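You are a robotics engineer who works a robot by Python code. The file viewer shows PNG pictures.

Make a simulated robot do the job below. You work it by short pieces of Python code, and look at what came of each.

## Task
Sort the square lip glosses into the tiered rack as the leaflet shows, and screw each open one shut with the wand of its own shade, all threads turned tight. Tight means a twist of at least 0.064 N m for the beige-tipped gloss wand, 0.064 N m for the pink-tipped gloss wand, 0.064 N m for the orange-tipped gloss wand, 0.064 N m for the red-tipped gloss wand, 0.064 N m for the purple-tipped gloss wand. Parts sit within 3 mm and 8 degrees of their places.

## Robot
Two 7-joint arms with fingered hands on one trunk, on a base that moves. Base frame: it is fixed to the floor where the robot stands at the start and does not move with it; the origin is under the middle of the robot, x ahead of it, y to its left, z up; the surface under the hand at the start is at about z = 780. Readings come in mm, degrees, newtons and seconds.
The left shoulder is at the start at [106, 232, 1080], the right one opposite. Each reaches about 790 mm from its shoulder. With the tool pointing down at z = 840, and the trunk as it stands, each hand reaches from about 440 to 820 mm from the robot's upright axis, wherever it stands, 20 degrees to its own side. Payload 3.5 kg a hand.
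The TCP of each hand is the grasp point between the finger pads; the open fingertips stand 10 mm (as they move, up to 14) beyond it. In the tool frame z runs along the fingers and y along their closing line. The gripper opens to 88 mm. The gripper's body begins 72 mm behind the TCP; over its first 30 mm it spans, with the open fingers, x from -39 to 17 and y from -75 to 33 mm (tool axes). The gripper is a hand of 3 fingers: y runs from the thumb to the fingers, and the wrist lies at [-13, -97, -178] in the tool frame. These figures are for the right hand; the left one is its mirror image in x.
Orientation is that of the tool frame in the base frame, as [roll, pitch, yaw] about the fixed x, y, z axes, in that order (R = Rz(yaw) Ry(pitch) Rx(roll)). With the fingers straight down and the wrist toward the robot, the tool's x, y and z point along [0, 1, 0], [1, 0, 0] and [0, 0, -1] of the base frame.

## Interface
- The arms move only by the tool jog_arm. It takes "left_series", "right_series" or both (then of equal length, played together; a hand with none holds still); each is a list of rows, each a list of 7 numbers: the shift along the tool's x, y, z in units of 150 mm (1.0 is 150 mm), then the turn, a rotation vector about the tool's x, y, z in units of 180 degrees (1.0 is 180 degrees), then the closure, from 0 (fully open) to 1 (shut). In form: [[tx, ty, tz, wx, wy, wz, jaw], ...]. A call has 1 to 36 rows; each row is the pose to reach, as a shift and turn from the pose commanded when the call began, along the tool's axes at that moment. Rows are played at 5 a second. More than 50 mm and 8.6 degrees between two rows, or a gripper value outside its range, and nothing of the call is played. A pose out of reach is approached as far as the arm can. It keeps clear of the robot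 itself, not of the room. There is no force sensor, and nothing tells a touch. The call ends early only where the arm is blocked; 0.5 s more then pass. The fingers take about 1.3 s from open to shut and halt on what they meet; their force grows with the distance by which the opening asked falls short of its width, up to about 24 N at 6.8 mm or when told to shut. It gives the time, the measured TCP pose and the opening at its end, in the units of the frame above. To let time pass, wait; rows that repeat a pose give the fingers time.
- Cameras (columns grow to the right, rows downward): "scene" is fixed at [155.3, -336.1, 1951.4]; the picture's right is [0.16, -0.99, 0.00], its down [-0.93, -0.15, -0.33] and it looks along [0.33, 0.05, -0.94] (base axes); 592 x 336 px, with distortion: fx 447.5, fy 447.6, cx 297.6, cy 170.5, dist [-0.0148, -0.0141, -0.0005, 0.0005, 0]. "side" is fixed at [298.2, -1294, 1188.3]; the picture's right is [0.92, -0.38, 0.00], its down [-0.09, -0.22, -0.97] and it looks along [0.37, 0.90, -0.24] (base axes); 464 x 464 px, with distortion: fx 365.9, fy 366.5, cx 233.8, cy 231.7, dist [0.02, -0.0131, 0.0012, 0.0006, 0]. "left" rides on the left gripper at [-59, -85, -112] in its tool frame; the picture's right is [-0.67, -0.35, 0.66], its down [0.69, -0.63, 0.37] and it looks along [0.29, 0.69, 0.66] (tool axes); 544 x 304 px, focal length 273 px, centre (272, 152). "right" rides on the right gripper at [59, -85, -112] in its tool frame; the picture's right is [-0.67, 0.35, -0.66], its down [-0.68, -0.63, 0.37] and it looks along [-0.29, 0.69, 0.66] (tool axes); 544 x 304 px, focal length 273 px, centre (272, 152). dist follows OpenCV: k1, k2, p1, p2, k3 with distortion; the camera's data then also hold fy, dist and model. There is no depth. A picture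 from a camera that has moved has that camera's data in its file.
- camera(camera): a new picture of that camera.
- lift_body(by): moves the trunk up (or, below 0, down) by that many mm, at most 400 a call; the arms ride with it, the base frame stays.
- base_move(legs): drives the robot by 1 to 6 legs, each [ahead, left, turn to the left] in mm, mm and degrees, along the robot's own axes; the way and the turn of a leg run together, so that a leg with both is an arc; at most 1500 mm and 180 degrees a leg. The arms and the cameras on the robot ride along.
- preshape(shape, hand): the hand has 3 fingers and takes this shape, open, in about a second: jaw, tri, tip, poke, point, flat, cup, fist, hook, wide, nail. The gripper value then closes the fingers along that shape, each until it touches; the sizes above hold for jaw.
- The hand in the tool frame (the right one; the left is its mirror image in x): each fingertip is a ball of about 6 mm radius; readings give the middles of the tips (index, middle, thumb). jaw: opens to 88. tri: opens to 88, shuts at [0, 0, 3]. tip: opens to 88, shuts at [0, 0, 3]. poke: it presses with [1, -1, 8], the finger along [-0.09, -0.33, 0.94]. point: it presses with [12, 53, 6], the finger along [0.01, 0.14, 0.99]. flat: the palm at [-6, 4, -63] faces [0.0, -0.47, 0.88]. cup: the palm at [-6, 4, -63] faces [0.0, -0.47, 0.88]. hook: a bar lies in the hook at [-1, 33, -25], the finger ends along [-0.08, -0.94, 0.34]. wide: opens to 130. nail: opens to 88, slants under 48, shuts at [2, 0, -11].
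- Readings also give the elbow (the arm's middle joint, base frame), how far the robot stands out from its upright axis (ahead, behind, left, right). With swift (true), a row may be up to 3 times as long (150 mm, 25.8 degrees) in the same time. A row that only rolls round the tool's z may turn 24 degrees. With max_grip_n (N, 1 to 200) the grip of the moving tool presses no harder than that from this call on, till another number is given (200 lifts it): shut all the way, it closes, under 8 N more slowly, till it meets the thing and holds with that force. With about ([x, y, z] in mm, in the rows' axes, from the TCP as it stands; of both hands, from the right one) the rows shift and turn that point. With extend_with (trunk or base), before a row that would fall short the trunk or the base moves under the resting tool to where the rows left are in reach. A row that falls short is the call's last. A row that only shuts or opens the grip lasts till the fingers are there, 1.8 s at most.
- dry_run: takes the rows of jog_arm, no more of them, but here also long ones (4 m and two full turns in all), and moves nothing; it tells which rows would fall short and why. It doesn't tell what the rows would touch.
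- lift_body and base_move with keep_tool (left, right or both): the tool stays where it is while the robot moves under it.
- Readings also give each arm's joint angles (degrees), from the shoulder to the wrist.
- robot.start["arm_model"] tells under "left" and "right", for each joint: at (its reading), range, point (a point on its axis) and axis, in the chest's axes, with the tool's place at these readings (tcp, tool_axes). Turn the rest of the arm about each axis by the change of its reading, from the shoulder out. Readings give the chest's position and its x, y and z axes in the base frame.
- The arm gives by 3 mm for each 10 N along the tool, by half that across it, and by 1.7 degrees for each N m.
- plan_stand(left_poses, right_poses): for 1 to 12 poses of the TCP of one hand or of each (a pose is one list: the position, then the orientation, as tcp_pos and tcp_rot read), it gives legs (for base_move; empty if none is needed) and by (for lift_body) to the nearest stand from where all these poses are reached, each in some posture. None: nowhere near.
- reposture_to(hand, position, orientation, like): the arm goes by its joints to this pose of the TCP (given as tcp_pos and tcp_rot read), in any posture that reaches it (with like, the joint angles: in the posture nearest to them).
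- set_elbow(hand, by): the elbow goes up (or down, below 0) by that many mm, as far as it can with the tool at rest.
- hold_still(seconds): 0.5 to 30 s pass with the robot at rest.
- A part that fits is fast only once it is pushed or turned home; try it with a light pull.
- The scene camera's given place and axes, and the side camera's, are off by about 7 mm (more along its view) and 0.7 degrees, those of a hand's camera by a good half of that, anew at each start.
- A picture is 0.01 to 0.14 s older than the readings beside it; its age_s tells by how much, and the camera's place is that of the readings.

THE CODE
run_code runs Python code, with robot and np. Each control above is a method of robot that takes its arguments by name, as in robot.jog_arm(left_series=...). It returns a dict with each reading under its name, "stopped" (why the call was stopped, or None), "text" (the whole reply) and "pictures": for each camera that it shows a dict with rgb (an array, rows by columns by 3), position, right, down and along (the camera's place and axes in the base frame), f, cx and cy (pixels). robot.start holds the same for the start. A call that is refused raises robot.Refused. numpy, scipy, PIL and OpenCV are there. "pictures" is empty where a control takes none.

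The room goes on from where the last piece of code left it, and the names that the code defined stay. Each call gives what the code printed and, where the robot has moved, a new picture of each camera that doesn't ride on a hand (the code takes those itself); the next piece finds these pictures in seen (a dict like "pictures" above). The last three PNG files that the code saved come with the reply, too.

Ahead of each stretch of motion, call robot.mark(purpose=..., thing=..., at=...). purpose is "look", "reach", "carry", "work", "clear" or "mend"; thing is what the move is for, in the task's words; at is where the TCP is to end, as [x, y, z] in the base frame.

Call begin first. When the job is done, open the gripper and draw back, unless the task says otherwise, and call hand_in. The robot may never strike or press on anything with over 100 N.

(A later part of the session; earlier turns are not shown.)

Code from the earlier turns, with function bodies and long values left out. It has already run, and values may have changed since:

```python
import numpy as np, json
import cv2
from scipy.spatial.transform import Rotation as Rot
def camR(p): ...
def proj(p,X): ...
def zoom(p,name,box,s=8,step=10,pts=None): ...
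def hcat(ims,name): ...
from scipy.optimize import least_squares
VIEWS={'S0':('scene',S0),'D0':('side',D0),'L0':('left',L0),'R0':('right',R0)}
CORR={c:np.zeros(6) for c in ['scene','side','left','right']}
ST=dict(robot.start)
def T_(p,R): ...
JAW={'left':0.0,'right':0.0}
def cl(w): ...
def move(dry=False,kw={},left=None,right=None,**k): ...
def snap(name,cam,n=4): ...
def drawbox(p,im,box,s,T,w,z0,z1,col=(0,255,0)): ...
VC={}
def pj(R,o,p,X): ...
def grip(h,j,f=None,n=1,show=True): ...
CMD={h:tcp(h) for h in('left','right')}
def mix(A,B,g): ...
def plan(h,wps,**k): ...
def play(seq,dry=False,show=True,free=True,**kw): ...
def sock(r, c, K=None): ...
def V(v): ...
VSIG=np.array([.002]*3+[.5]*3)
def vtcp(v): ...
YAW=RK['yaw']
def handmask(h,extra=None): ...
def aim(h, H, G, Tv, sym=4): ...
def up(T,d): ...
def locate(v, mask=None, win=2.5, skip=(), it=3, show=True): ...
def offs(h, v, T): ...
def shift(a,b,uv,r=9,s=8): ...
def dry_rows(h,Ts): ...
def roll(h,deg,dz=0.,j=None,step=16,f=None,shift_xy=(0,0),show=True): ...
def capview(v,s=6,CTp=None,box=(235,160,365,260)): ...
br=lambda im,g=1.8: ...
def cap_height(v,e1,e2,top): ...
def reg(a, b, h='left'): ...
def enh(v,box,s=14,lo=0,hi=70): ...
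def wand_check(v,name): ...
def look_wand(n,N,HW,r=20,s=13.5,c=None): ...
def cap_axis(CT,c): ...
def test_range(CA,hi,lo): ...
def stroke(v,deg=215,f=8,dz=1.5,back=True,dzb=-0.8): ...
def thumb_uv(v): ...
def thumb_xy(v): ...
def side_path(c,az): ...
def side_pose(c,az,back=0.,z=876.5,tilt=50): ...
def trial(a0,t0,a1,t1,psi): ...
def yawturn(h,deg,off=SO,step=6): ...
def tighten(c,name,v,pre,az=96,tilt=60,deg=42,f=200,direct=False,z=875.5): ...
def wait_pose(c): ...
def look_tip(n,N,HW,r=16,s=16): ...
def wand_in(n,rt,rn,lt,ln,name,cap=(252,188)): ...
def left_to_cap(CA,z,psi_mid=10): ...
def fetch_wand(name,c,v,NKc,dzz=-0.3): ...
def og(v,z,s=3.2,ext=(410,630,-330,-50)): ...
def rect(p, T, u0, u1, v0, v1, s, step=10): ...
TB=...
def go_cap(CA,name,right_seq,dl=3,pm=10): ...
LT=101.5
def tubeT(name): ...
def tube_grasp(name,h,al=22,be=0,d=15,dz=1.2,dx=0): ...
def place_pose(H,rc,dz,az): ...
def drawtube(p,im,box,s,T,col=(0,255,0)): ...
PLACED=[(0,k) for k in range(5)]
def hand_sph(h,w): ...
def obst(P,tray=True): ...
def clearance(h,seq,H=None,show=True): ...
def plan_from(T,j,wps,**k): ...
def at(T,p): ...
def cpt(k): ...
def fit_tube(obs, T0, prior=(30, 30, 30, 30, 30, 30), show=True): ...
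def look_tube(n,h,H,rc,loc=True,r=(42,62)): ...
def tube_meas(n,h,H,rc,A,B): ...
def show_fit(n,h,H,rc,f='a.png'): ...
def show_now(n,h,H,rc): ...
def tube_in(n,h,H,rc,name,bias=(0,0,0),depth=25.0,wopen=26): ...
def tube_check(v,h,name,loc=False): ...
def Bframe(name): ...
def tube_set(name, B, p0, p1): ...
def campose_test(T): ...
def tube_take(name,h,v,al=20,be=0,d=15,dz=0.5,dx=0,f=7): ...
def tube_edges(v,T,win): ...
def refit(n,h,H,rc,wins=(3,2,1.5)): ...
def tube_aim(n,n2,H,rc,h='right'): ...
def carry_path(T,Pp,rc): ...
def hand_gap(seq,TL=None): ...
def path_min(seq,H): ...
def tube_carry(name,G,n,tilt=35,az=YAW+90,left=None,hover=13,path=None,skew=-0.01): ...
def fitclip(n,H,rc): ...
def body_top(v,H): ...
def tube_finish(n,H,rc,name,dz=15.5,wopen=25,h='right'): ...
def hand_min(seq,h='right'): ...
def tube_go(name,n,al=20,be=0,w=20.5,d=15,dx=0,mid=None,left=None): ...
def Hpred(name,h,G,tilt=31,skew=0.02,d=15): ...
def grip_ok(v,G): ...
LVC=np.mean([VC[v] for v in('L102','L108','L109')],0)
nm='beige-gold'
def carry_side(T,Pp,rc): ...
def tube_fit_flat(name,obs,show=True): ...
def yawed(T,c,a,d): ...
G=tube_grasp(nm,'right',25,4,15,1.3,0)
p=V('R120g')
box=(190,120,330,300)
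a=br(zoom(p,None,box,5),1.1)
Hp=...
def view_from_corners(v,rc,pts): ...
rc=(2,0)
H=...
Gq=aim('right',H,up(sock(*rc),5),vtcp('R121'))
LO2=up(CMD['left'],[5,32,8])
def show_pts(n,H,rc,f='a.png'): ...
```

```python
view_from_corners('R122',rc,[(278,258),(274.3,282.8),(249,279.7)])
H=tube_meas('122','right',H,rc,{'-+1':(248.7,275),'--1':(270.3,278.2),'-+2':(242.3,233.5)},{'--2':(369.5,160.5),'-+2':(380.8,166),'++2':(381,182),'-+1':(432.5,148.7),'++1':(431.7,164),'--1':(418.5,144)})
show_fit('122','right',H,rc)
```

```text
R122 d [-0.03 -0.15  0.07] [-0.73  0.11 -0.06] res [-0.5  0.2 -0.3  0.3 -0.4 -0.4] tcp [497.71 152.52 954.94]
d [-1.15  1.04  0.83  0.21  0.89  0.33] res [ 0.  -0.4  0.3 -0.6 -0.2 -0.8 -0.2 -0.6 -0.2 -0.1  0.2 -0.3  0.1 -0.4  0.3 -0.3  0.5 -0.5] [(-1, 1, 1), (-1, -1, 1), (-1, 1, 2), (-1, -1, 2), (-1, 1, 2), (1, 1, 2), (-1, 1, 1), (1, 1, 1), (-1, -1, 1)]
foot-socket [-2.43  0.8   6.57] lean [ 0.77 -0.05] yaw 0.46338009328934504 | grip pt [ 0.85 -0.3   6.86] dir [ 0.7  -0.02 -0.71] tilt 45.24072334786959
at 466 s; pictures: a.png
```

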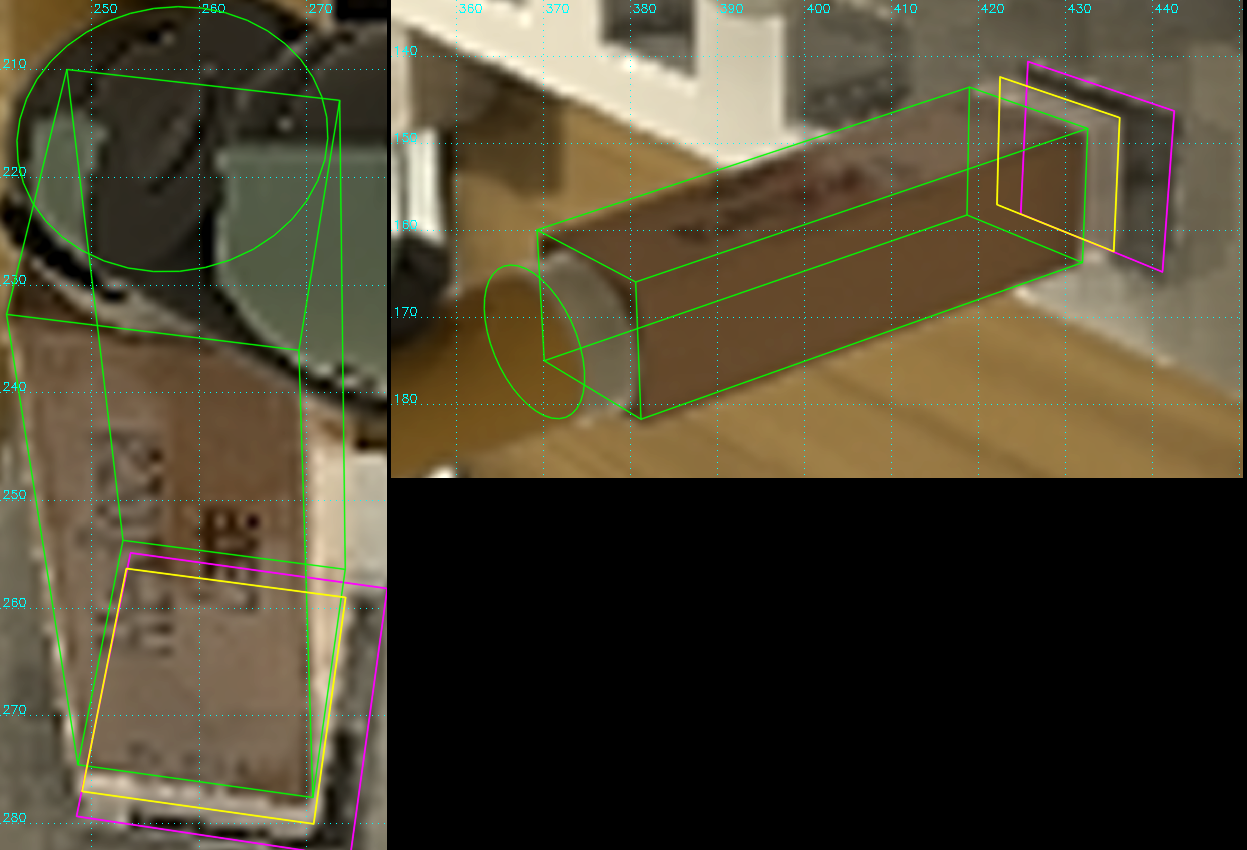

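```python
def tube_in2(n,H,rc,name,uv,depth=24.5,wopen=27):
    v='R'+n;G=aim('right',H,up(sock(*rc),2),vtcp(v))
    move(right=[G,up(G,-11)],vmax=6,v0=3,v1=4,blend=1,kw=dict(free=False))
    snap(v+'b','right');sh=shift(v,v+'b',uv,9,7);print('shift',sh)
    if np.abs(sh[0]).max()>2: show_now(n+'b','right',H,rc);return False
    tube_finish(n,H,rc,name,dz=depth-9,wopen=wopen);return True
print(tube_in2('122',H,rc,'beige lip gloss, gold cap',(258,250)))
```

```text
right t 467.3 n 3 pos [499.7 149.3 938.4] err [ 1.34 -1.38 -0.84] [ 0.3  -0.01 -0.02] w 10.8 q [ 57.  13. -40.  98.  40. -86. 118.] elb [ 290. -214.  942.]
shift (array([-1,  0]), 0.46)
right t 468.3 n 3 pos [497.4 150.1 924.1] err [-0.96 -0.58  0.36] [ 0.2  -0.   -0.02] w 11.5 q [ 55.  13. -40.  98.  38. -84. 117.] elb [ 285. -219.  933.]
colour end 66.75
right w 27.8 [[5.0, 19.2, 3.8], [-9.4, 18.8, 2.5], [-0.6, -20.1, 2.4]] [497.3 150.1 924.4] None
True
at 470 s; pictures: scene, side, a.png
```

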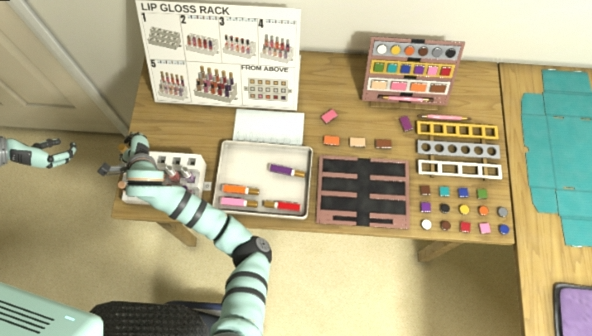

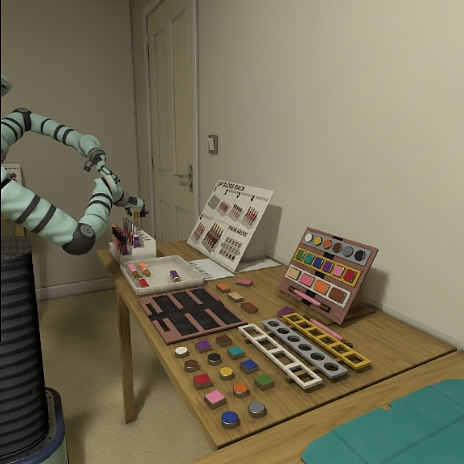

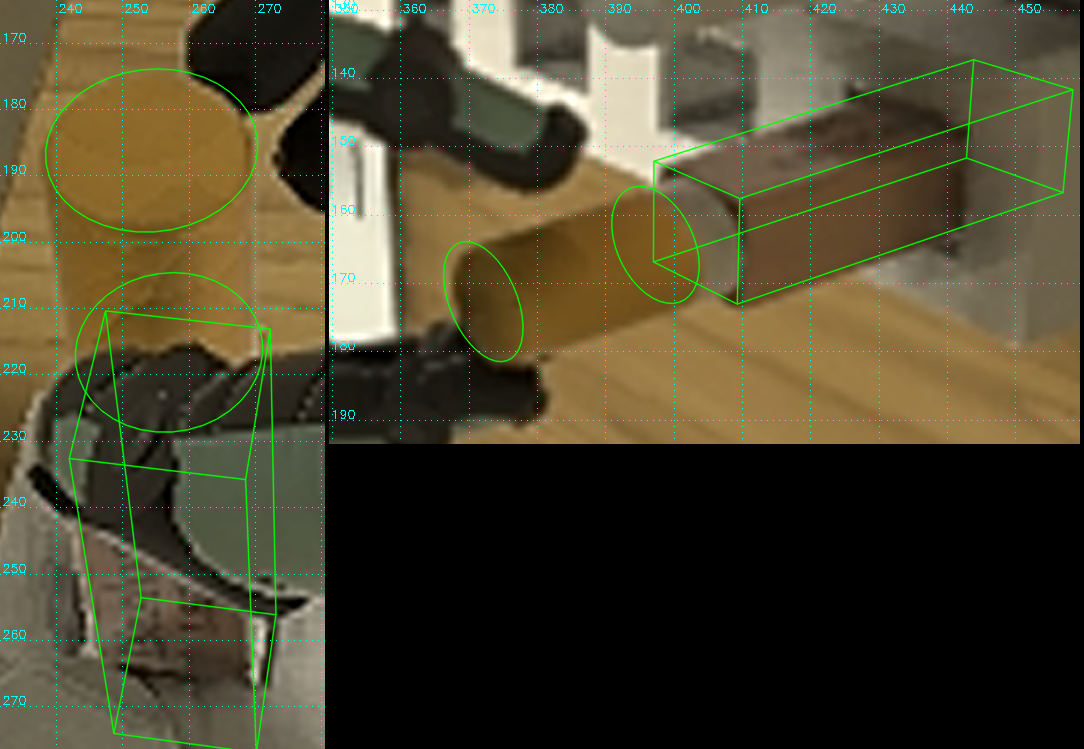

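```python
nm='red-gold';Gt=tube_grasp(nm,'right',18,-3,15,1.0,0)
T=CMD['right'];b=Gt[:3,3];a=T[:3,3]
ws=[up(T@T_([0,0,-14],np.eye(3)),24),at(mix(T,Gt,.25),[490,-40,a[2]+52]),(at(mix(T,Gt,.9),[b[0]+8,b[1]+10,905]),cl(20)),up(Gt,52),up(Gt,25)]
s=plan('right',ws,v0=14,blend=14);clearance('right',s);assert hand_min(s[:2])>2 and hand_min(s[2:])>10
Hp=Hpred(nm,'right',Gt,35,0.0);Pp=place_pose(Hp,(2,3),13,YAW);s3=plan_from(Gt,1.0,carry_side(Gt,Pp,(2,3)),v0=10,blend=16)
assert 'every row' in play({'right':s+[(Gt,1.)]+s3+[(up(Pp,-38),1.)]},dry=True)['text']
robot.mark(purpose='reach',thing='red lip gloss, gold cap',at=Gt[:3,3].tolist())
play({'right':s});tube_check('R123','right',nm)
p=V('R123');B=Bframe(nm);Br=B.copy();Br[2,3]=805
hcat([rect(p,Br,30,150,-50,50,6.5,10)],'b.png')
```

```text
0:cap20/7 10 | 1:cap20/7 33 | 2:cap12/0 46 | 3:cap13/0 50 | 4:cap14/0 55 | 5:cap14/0 62 | 6:cap14/0 74 | 7:cap14/7 95 | 8:tray/15 115 | 9:tray/7 102 | 10:tray/7 86 | 11:tray/7 56 | 12:tray/7 31 | 13:tray/7 14 | 14:tray/7 3
32 rows; every row is in reach
right fingertips at the last pose, as now bent (base frame): [[531.0, 43.0, 926.0], [532.0, 35.0, 915.0], [493.0, 33.0, 923.0]]
right t 473.1 n 15 pos [ 450.2 -218.9  821.3] err [ 0.4  -0.95  1.08] [ 0.19 -0.13 -0.21] w 17.7 q [  38.   54.  -41.  122.   60. -116.   91.] elb [ 223. -436.  975.]
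at 473 s; pictures: scene, side, a.png, b.png
```

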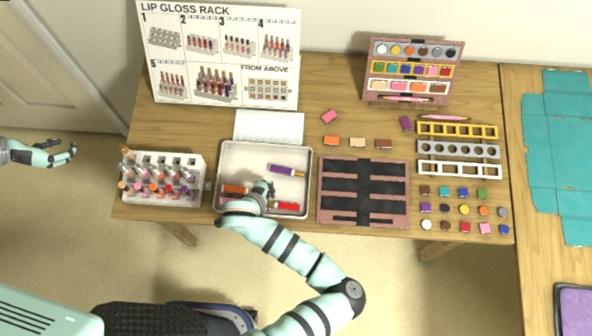

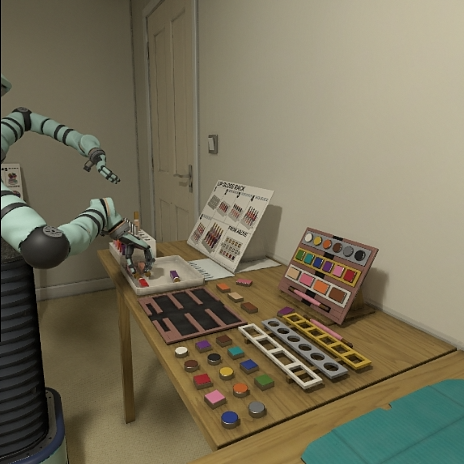

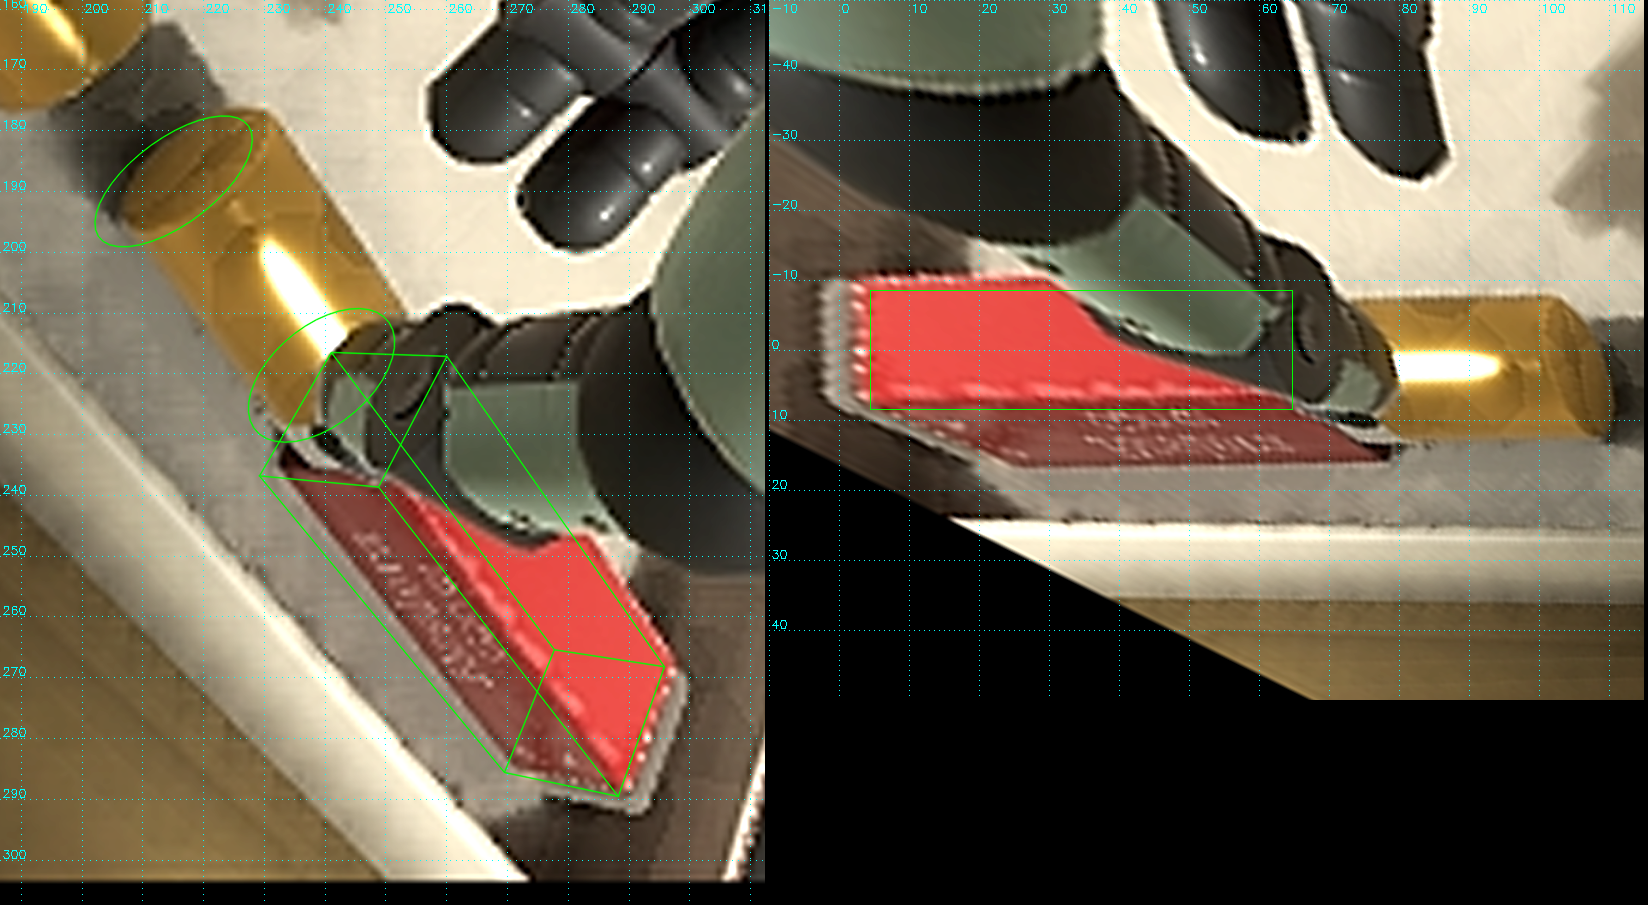

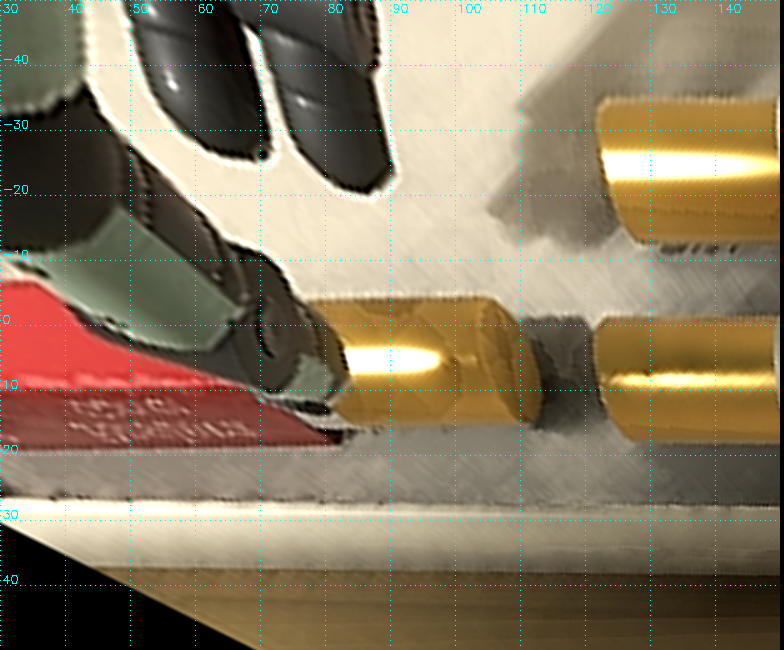

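```python
tube_fit_flat(nm,[('R123',(218.5,186.3),(0,0,3)),('R123',(297.5,269),(1,-1,1)),('R123',(289.8,289.5),(-1,-1,1)),('R123',(270.5,284.5),(-1,1,1)),('R123',(232,233.5),(-1,1,2))])
def tube_take(name,h,v,al=20,be=0,d=15,dz=0.5,dx=0,f=7):
    G=tube_grasp(name,h,al,be,d,dz,dx);Gc=offs(h,v,G)
    try: move(**{h:[up(Gc,17),Gc]},vmax=9,v0=6,v1=3,blend=3,kw=dict(free=False))
    except RuntimeError: CMD[h]=Gc;raise
    snap(v+'e',h);e=vtcp(v+'e')[:3,3]-G[:3,3];print('before closing',e)
    if e[2]<3: grip(h,1.0,f,n=2)
    snap(v+'g',h,6);p=V(v+'g');T=tubeT(name)
    uv=proj(p,[T[:3,3],T[:3,3]+LT*T[:3,2]]);c=uv.mean(0);e=np.abs(uv[0]-uv[1])/2+28;box=(c[0]-e[0],c[1]-e[1],c[0]+e[0],c[1]+e[1]);s=min(900/(2*e[0]),800/(2*e[1]))
    a=br(zoom(p,None,box,s),1.2);drawtube(p,a,box,s,T);hcat([a],'b.png');print('off target',vtcp(v+'g')[:3,3]-G[:3,3]);return G
G=tube_take(nm,'right','R123',al=18,be=-3,dz=0.3,dx=0.5)
LVC=VC['L122'].copy();ROLL=4
if JAW['right']==1 and grip_ok('R123',G): Hp=tube_carry(nm,G,'124',tilt=33,az=YAW,path=carry_side,skew=-0.02);show_pts('124',Hp,(2,3))
```

```text
red-gold (np.float64(451.8284464267625), np.float64(-206.8324819442883), np.float64(2.4521844908607062)) dz 0.16778319627618166 res [ 0.5 -0.7 -0.4 -0.9 -0.4 -0.4  0.2  0.7 -0.1  1.3  0.2]
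right t 474.4 n 4 pos [ 452.9 -217.4  796. ] err [1.49 1.23 2.18] [-0.13 -0.21  0.  ] w 17.9 q [  37.   52.  -43.  118.   55. -113.   90.] elb [ 219. -428.  964.]
before closing [-1.22  1.16  1.6 ]
right w 14.3 [[3.6, 14.3, 2.4], [-9.1, 13.4, 2.5], [0.1, -12.3, 1.5]] [ 453.2 -217.3  795.5] None
off target [-0.79  1.22  1.07]
0:tray/7 -9 [tray -26] | 1:tray/7 17 [tray -7] | 2:tray/7 47 [tray 14] | 3:tray/7 79 [tray 35] | 4:tray/15 109 [tray 57] | 5:tray/15 122 [tray 63] | 6:tray/15 132 [tray 67] | 7:cap14/0 127 [tray 72] | 8:cap14/0 116 [tray 79] | 9:cap14/0 110 [tray 87] | 10:cap14/0 96 [tier2 60] | 11:cap14/0 76 [tier2 34] | 12:cap14/0 67 [tier2 31] | 13:cap13/0 65 [tier2 27] | 14:cap13/0 56 [tier2 21] | 15:cap13/0 48 [tier2 13]
0:cap13/0 17 | 1:cap13/0 14
hand gap 187.20623080547168 tube gap 27.40341563049492
17 rows; every row is in reach
right fingertips at the last pose, as now bent (base frame): [[527.0, 41.0, 925.0], [526.0, 34.0, 914.0], [501.0, 36.0, 922.0]]
right t 478.9 n 16 pos [514.2  36.2 960.2] err [ 1.39  1.29 -1.08] [0.31 0.23 0.14] w 13.0 q [ 42.  23. -18. 106.  64. -72.  85.] elb [ 250. -297.  906.]
R124 edges 8 rms 0.64 d [-0.04 -0.05  0.01] [-0.17  0.15 -0.09] tcp [514.28  36.74 960.06]
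few edges 0
[[4.9, 12.9, 3.3], [-8.6, 11.5, 3.2], [0.5, -12.5, 2.1]]
at 479 s; pictures: scene, side, b.png, a.png
```

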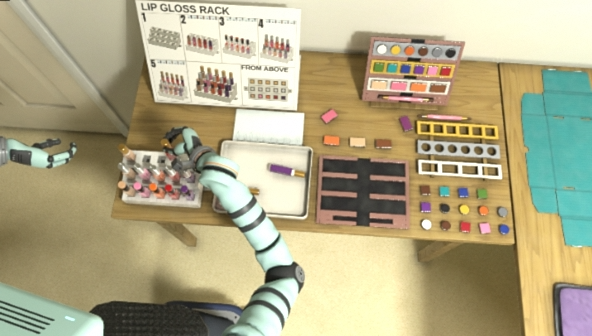

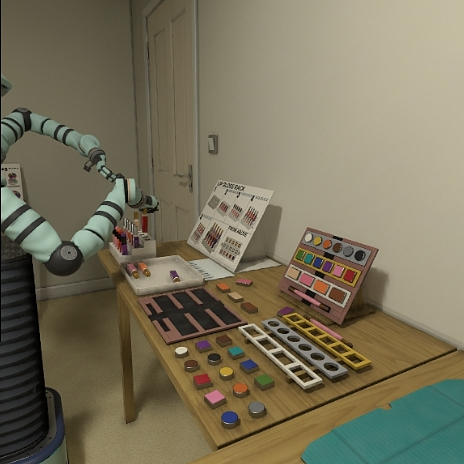

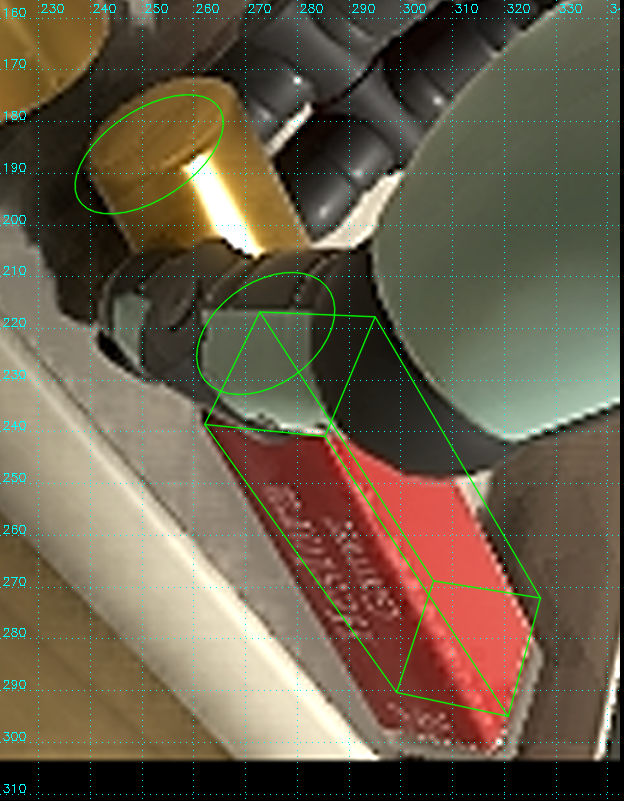

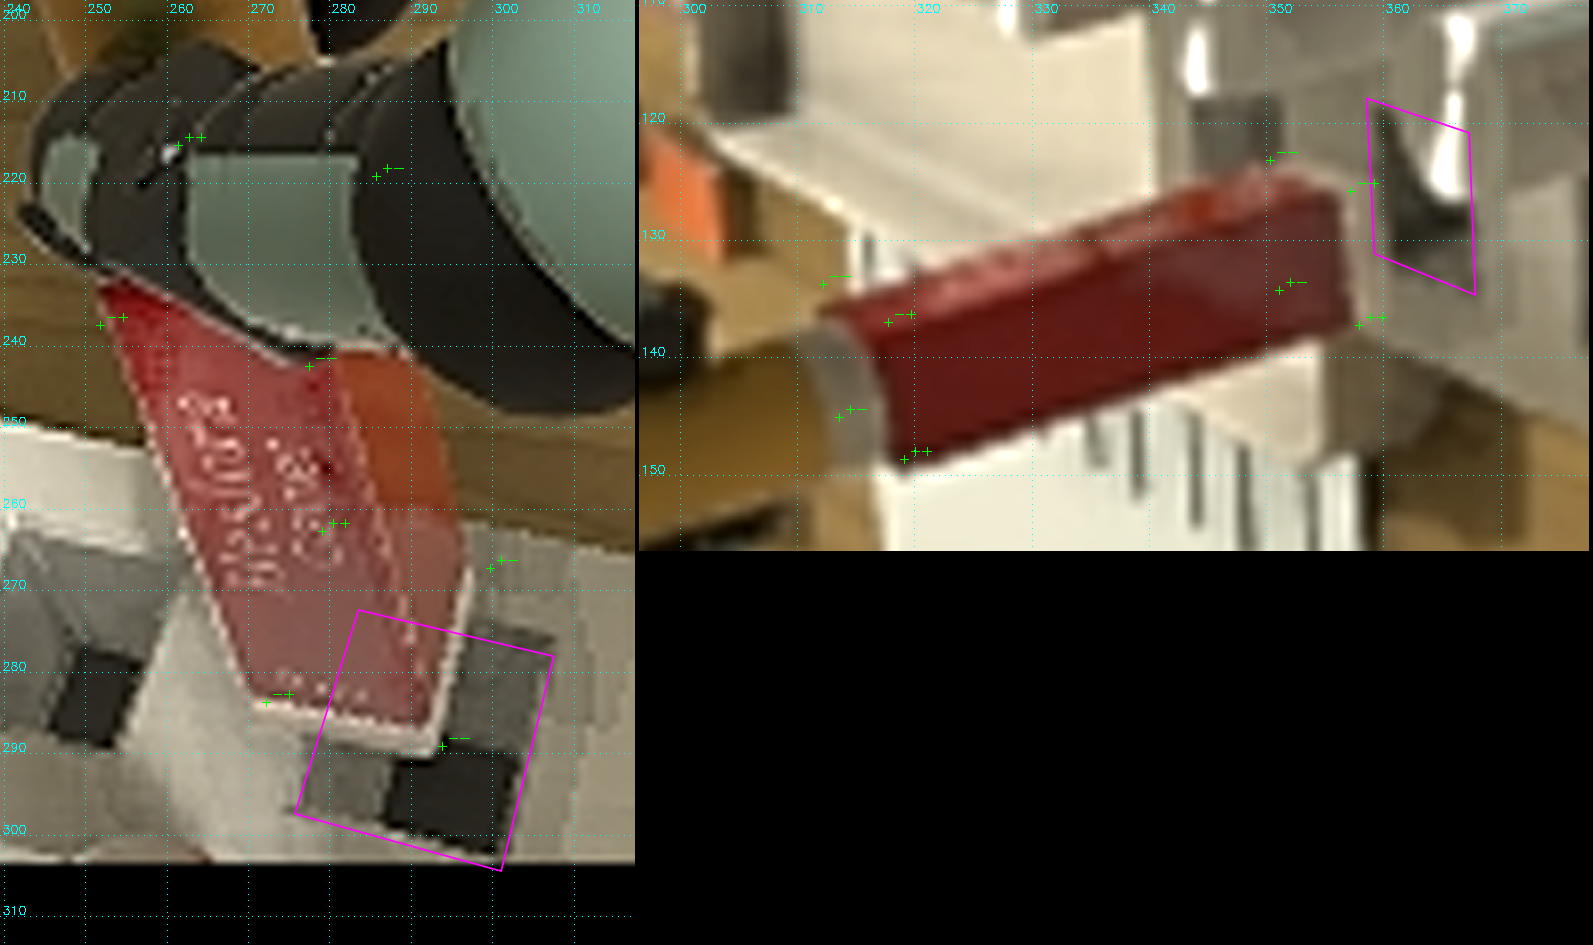

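```python
rc=(2,3);view_from_corners('R124',rc,[(307.7,275.8),(274.8,297.3),(300.5,302.7)])
H=tube_meas('124','right',Hp,rc,{'-+2':(251.7,233.5),'-+1':(270.3,282.7),'--1':(291.7,287),'+-1':(297,265)},{'--2':(311.7,136),'-+2':(317,138.5),'++2':(318.3,150.2),'-+1':(356.3,125.8),'++1':(357.5,137.3)})
show_fit('124','right',H,rc,'b.png')
move(right=[aim('right',H,up(sock(*rc),5),vtcp('R124'))],kw=dict(free=False))
snap('R125','right',6);snap('L125','left',6);VC['R125']=VC['R124'].copy();VC['L125']=LVC.copy();show_pts('125',H,rc)
```

```text
R124 d [-0.12  0.    0.02] [-0.03  0.54 -0.2 ] res [-0.7  1.2  0.5 -1.   0.1  0.6] tcp [513.91  36.36 959.63]
d [2.91 0.42 1.62 0.89 1.92 3.22] res [-0.1 -0.4 -0.2 -0.3  0.4 -0.2 -0.   0.2 -0.2 -0.5 -0.3 -0.4  0.5 -0.3  0.1 -0.2  0.4 -0.1] [(-1, 1, 2), (-1, 1, 1), (-1, -1, 1), (1, -1, 1), (-1, -1, 2), (-1, 1, 2), (1, 1, 2), (-1, 1, 1), (1, 1, 1)]
foot-socket [ 0.73  3.29 13.05] lean [ 2.25 -1.01] yaw 3.4274336221088006 | grip pt [-0.23  1.08  4.3 ] dir [ 0.83  0.01 -0.56] tilt 33.795113124126324
right t 479.6 n 2 pos [509.8  33.2 953.8] err [0.9  0.03 0.75] [ 0.   -0.04 -0.05] w 13.1 q [ 39.  21. -19. 110.  56. -72.  87.] elb [ 235. -295.  895.]
at 480 s; pictures: scene, side, b.png, a.png
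```

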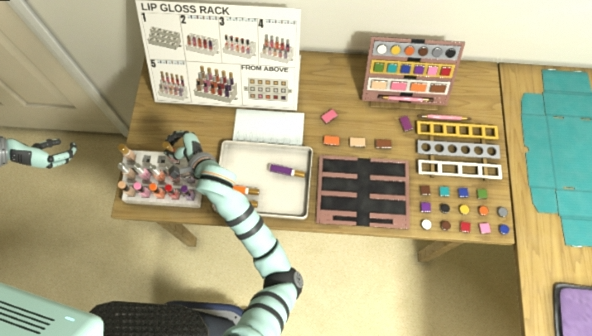

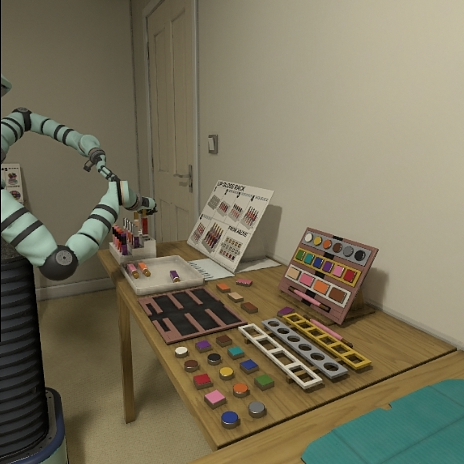

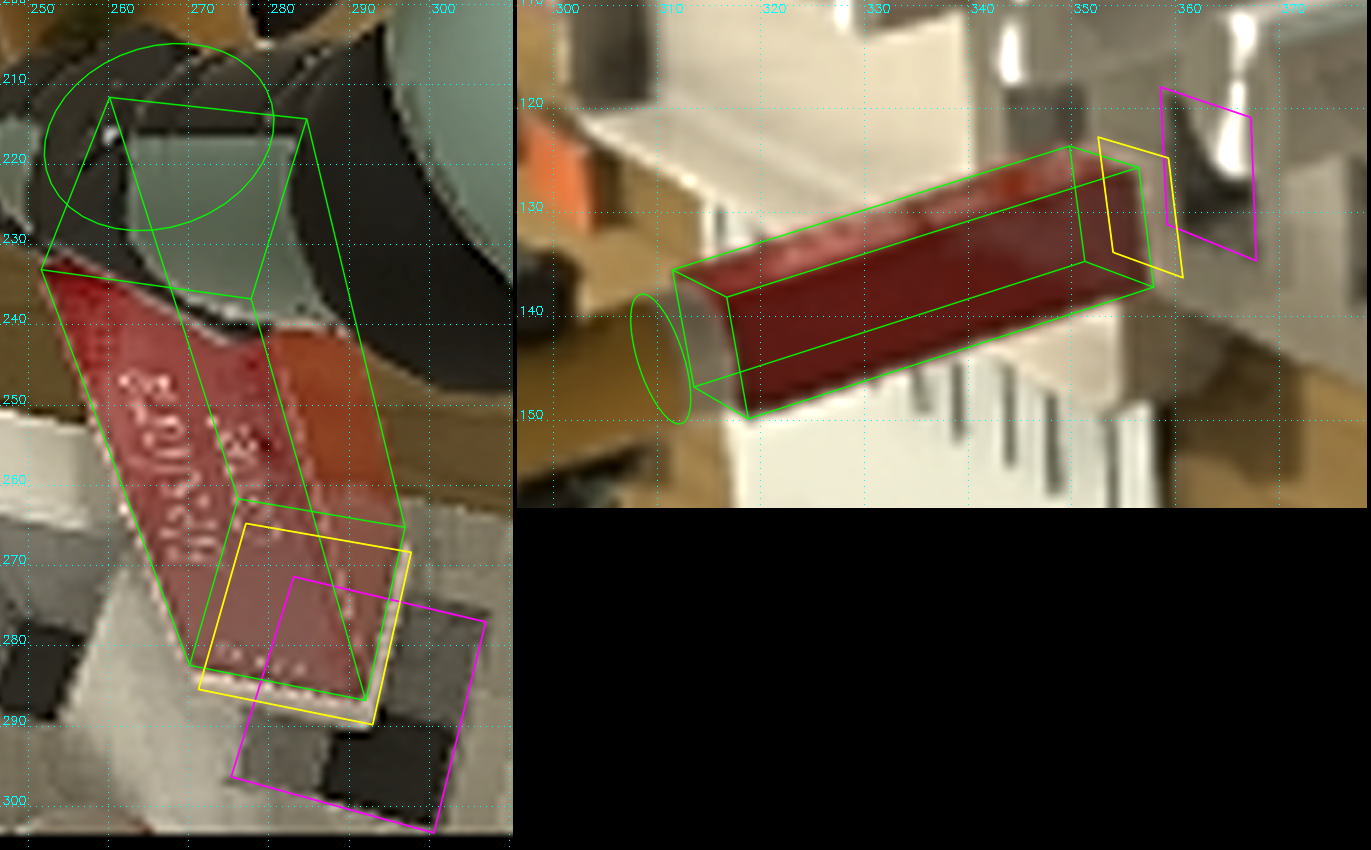

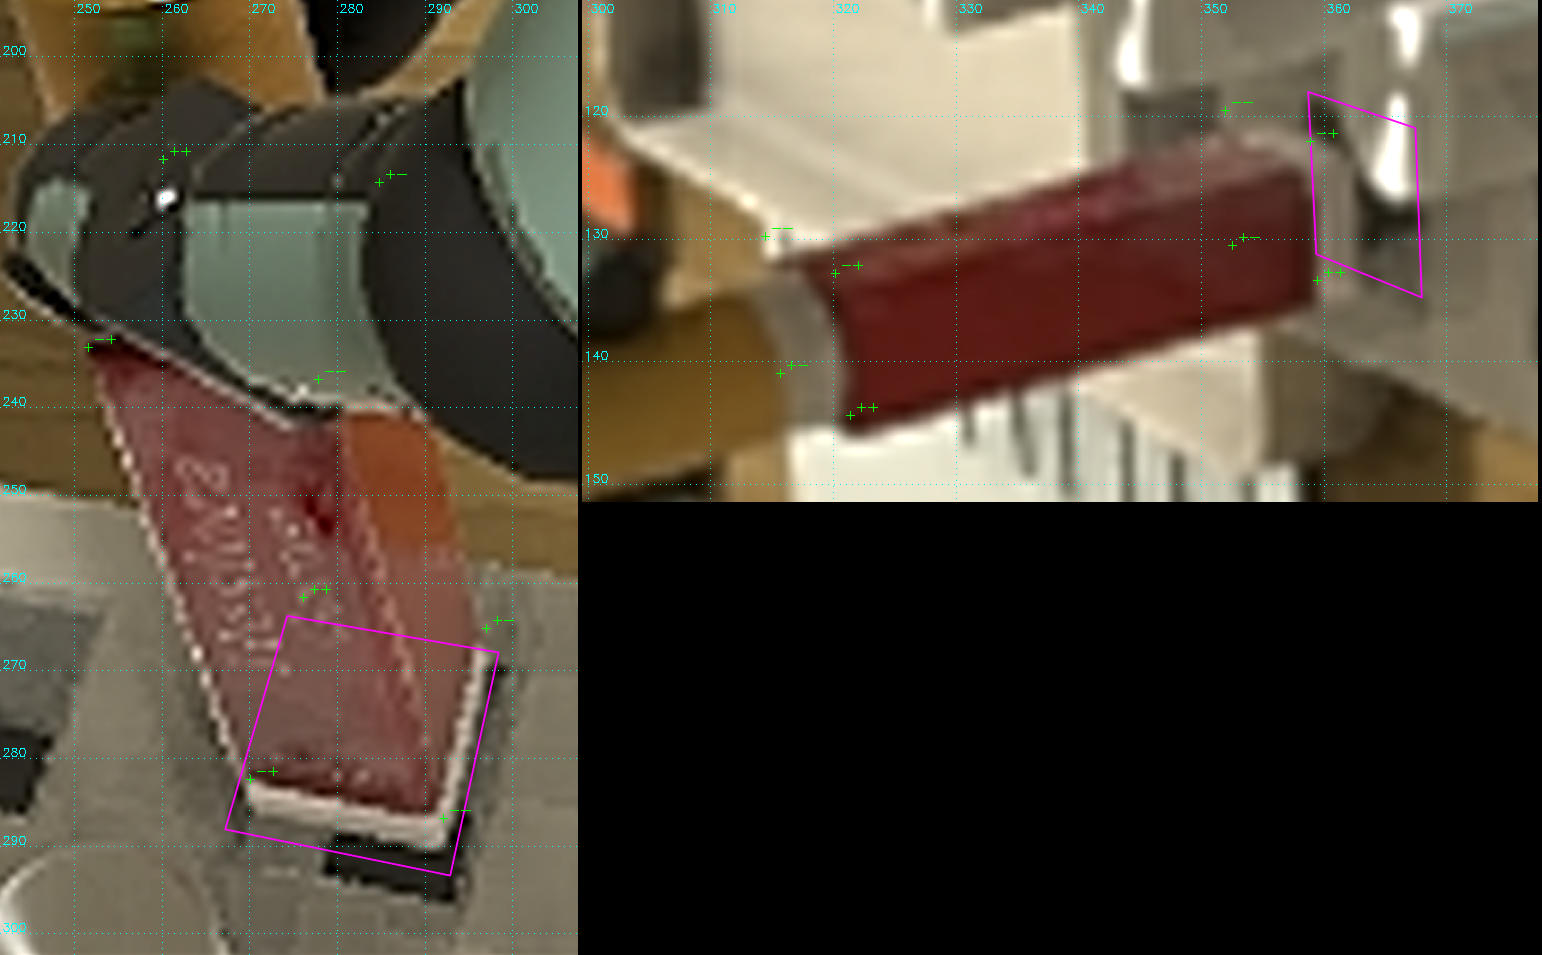

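```python
view_from_corners('R125',rc,[(300.3,269.8),(294,296.8),(268.5,291.3)])
H=tube_meas('125','right',H,rc,{'-+2':(251.5,233.7),'-+1':(269.5,282.3),'--1':(291,286.7),'+-1':(296.5,265)},{'--2':(314.7,131.7),'-+2':(320,134.8),'++2':(321,146.3),'-+1':(358.5,124),'++1':(359.3,135.5)})
show_fit('125','right',H,rc,'b.png')
D=np.linalg.inv(sock(*rc))@vtcp('R125')@H
if np.abs(D[:2,3]).max()<3.5: print(tube_in2('125',H,rc,'red lip gloss, gold cap',(272,258)))
```

```text
R125 d [ 0.09 -0.1   0.05] [-0.49 -0.35  0.25] res [-0.7  0.7  0.1 -0.6 -0.2 -0.5] tcp [508.87  32.86 953.8 ]
d [ 0.31  0.06 -0.08  0.35  0.07 -0.45] res [-0.1 -1.1 -0.  -0.4  0.3 -0.2 -0.1  0.1 -0.3 -0.7  0.1 -0.5  0.2 -0.4  0.6 -0.4  0.3 -0.6] [(-1, 1, 2), (-1, 1, 1), (-1, -1, 1), (1, -1, 1), (-1, -1, 2), (-1, 1, 2), (1, 1, 2), (-1, 1, 1), (1, 1, 1)]
foot-socket [-0.32 -1.05  7.05] lean [-0.19 -0.17] yaw -0.6588929623638862 | grip pt [-0.26  1.38  4.41] dir [ 0.83  0.02 -0.56] tilt 34.13460744964763
right t 480.7 n 3 pos [509.5  34.1 936.3] err [ 0.07 -0.42 -0.72] [-0.11 -0.23 -0.31] w 14.9 q [ 38.  21. -20. 108.  55. -69.  85.] elb [ 229. -295.  887.]
shift (array([0, 0]), 0.55)
right t 481.6 n 3 pos [508.9  34.5 922.4] err [-0.53 -0.02  0.88] [-0.11 -0.23 -0.31] w 15.0 q [ 36.  21. -20. 107.  54. -67.  82.] elb [ 222. -301.  884.]
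colour end 60.0
right w 26.3 [[5.1, 18.4, 4.0], [-8.7, 19.1, 2.3], [-0.2, -19.7, 3.0]] [508.9  34.6 922.6] None
True
at 483 s; pictures: scene, side, b.png, a.png
```

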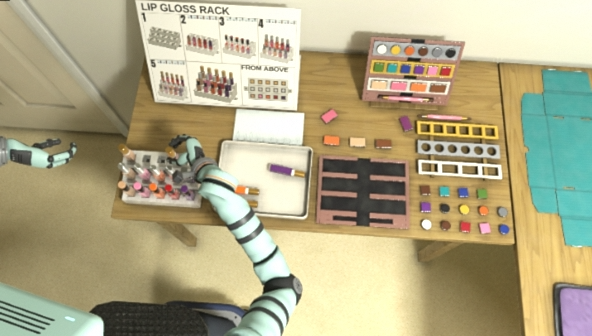

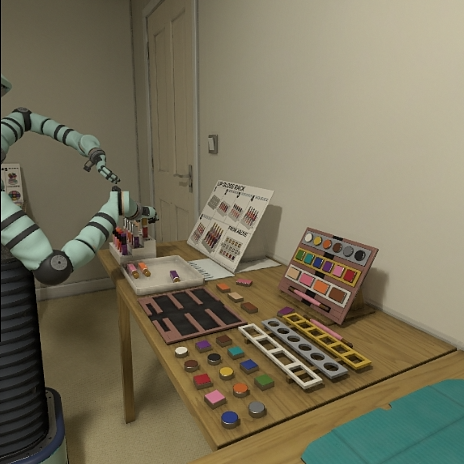

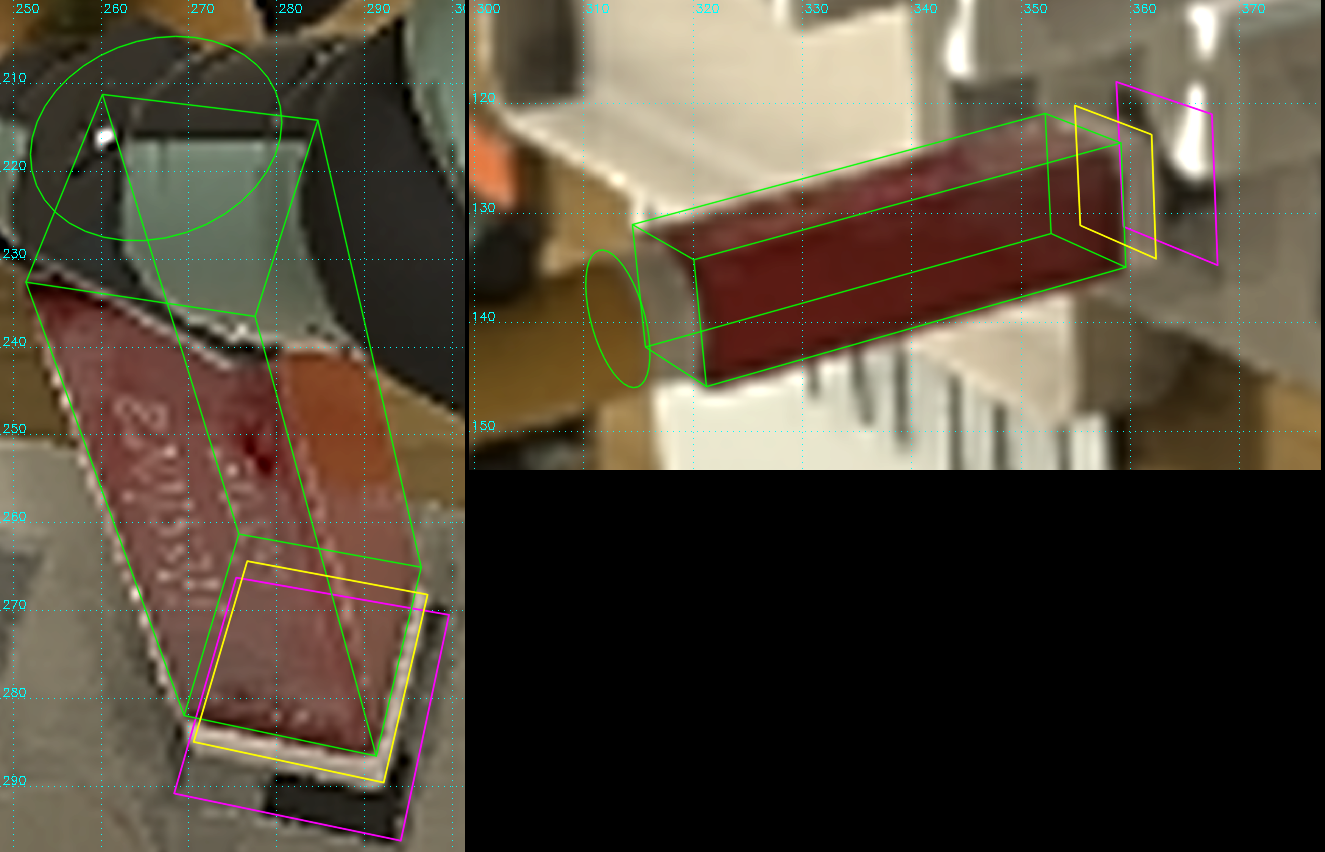

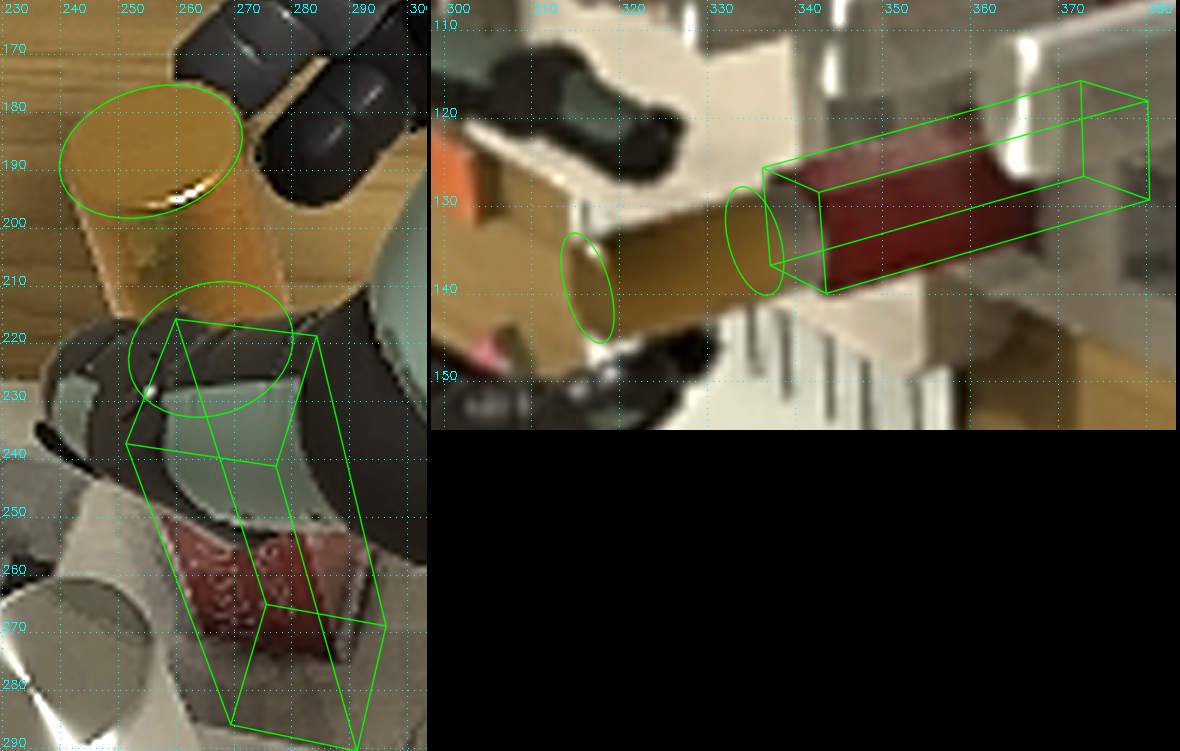

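```python
nm='purple-gold';x,y,a,s_,rc=TB[nm];TB[nm]=(x+1,y,a-1,s_,rc);ROLL=-6.5
tube_go(nm,'126',al=20,be=0,w=23,mid=[at(mix(CMD['right'],tube_grasp(nm,'right'),.3),[515,-60,CMD['right'][2,3]+50])])
```

```text
0:cap23/15 5 | 1:cap23/15 25 | 2:cap14/0 52 | 3:cap14/0 73 | 4:cap14/0 96 | 5:tray/15 117 | 6:tray/15 102 | 7:tray/15 87 | 8:tray/15 73 | 9:tray/15 49 | 10:tray/15 29 | 11:tray/15 12 | 12:tray/15 2
5.112943928073691 26.336012686327376
14 rows; every row is in reach
right fingertips at the last pose, as now bent (base frame): [[569.0, -282.0, 796.0], [568.0, -295.0, 791.0], [530.0, -284.0, 794.0]]
right t 486.5 n 13 pos [ 550.2 -284.8  822.1] err [0.43 1.12 2.1 ] [-0.21 -0.17  0.19] w 24.4 q [ 25.  47.  -6.  96.  68. -74.  54.] elb [ 177. -436.  936.]
at 487 s; pictures: scene, side, a.png
```

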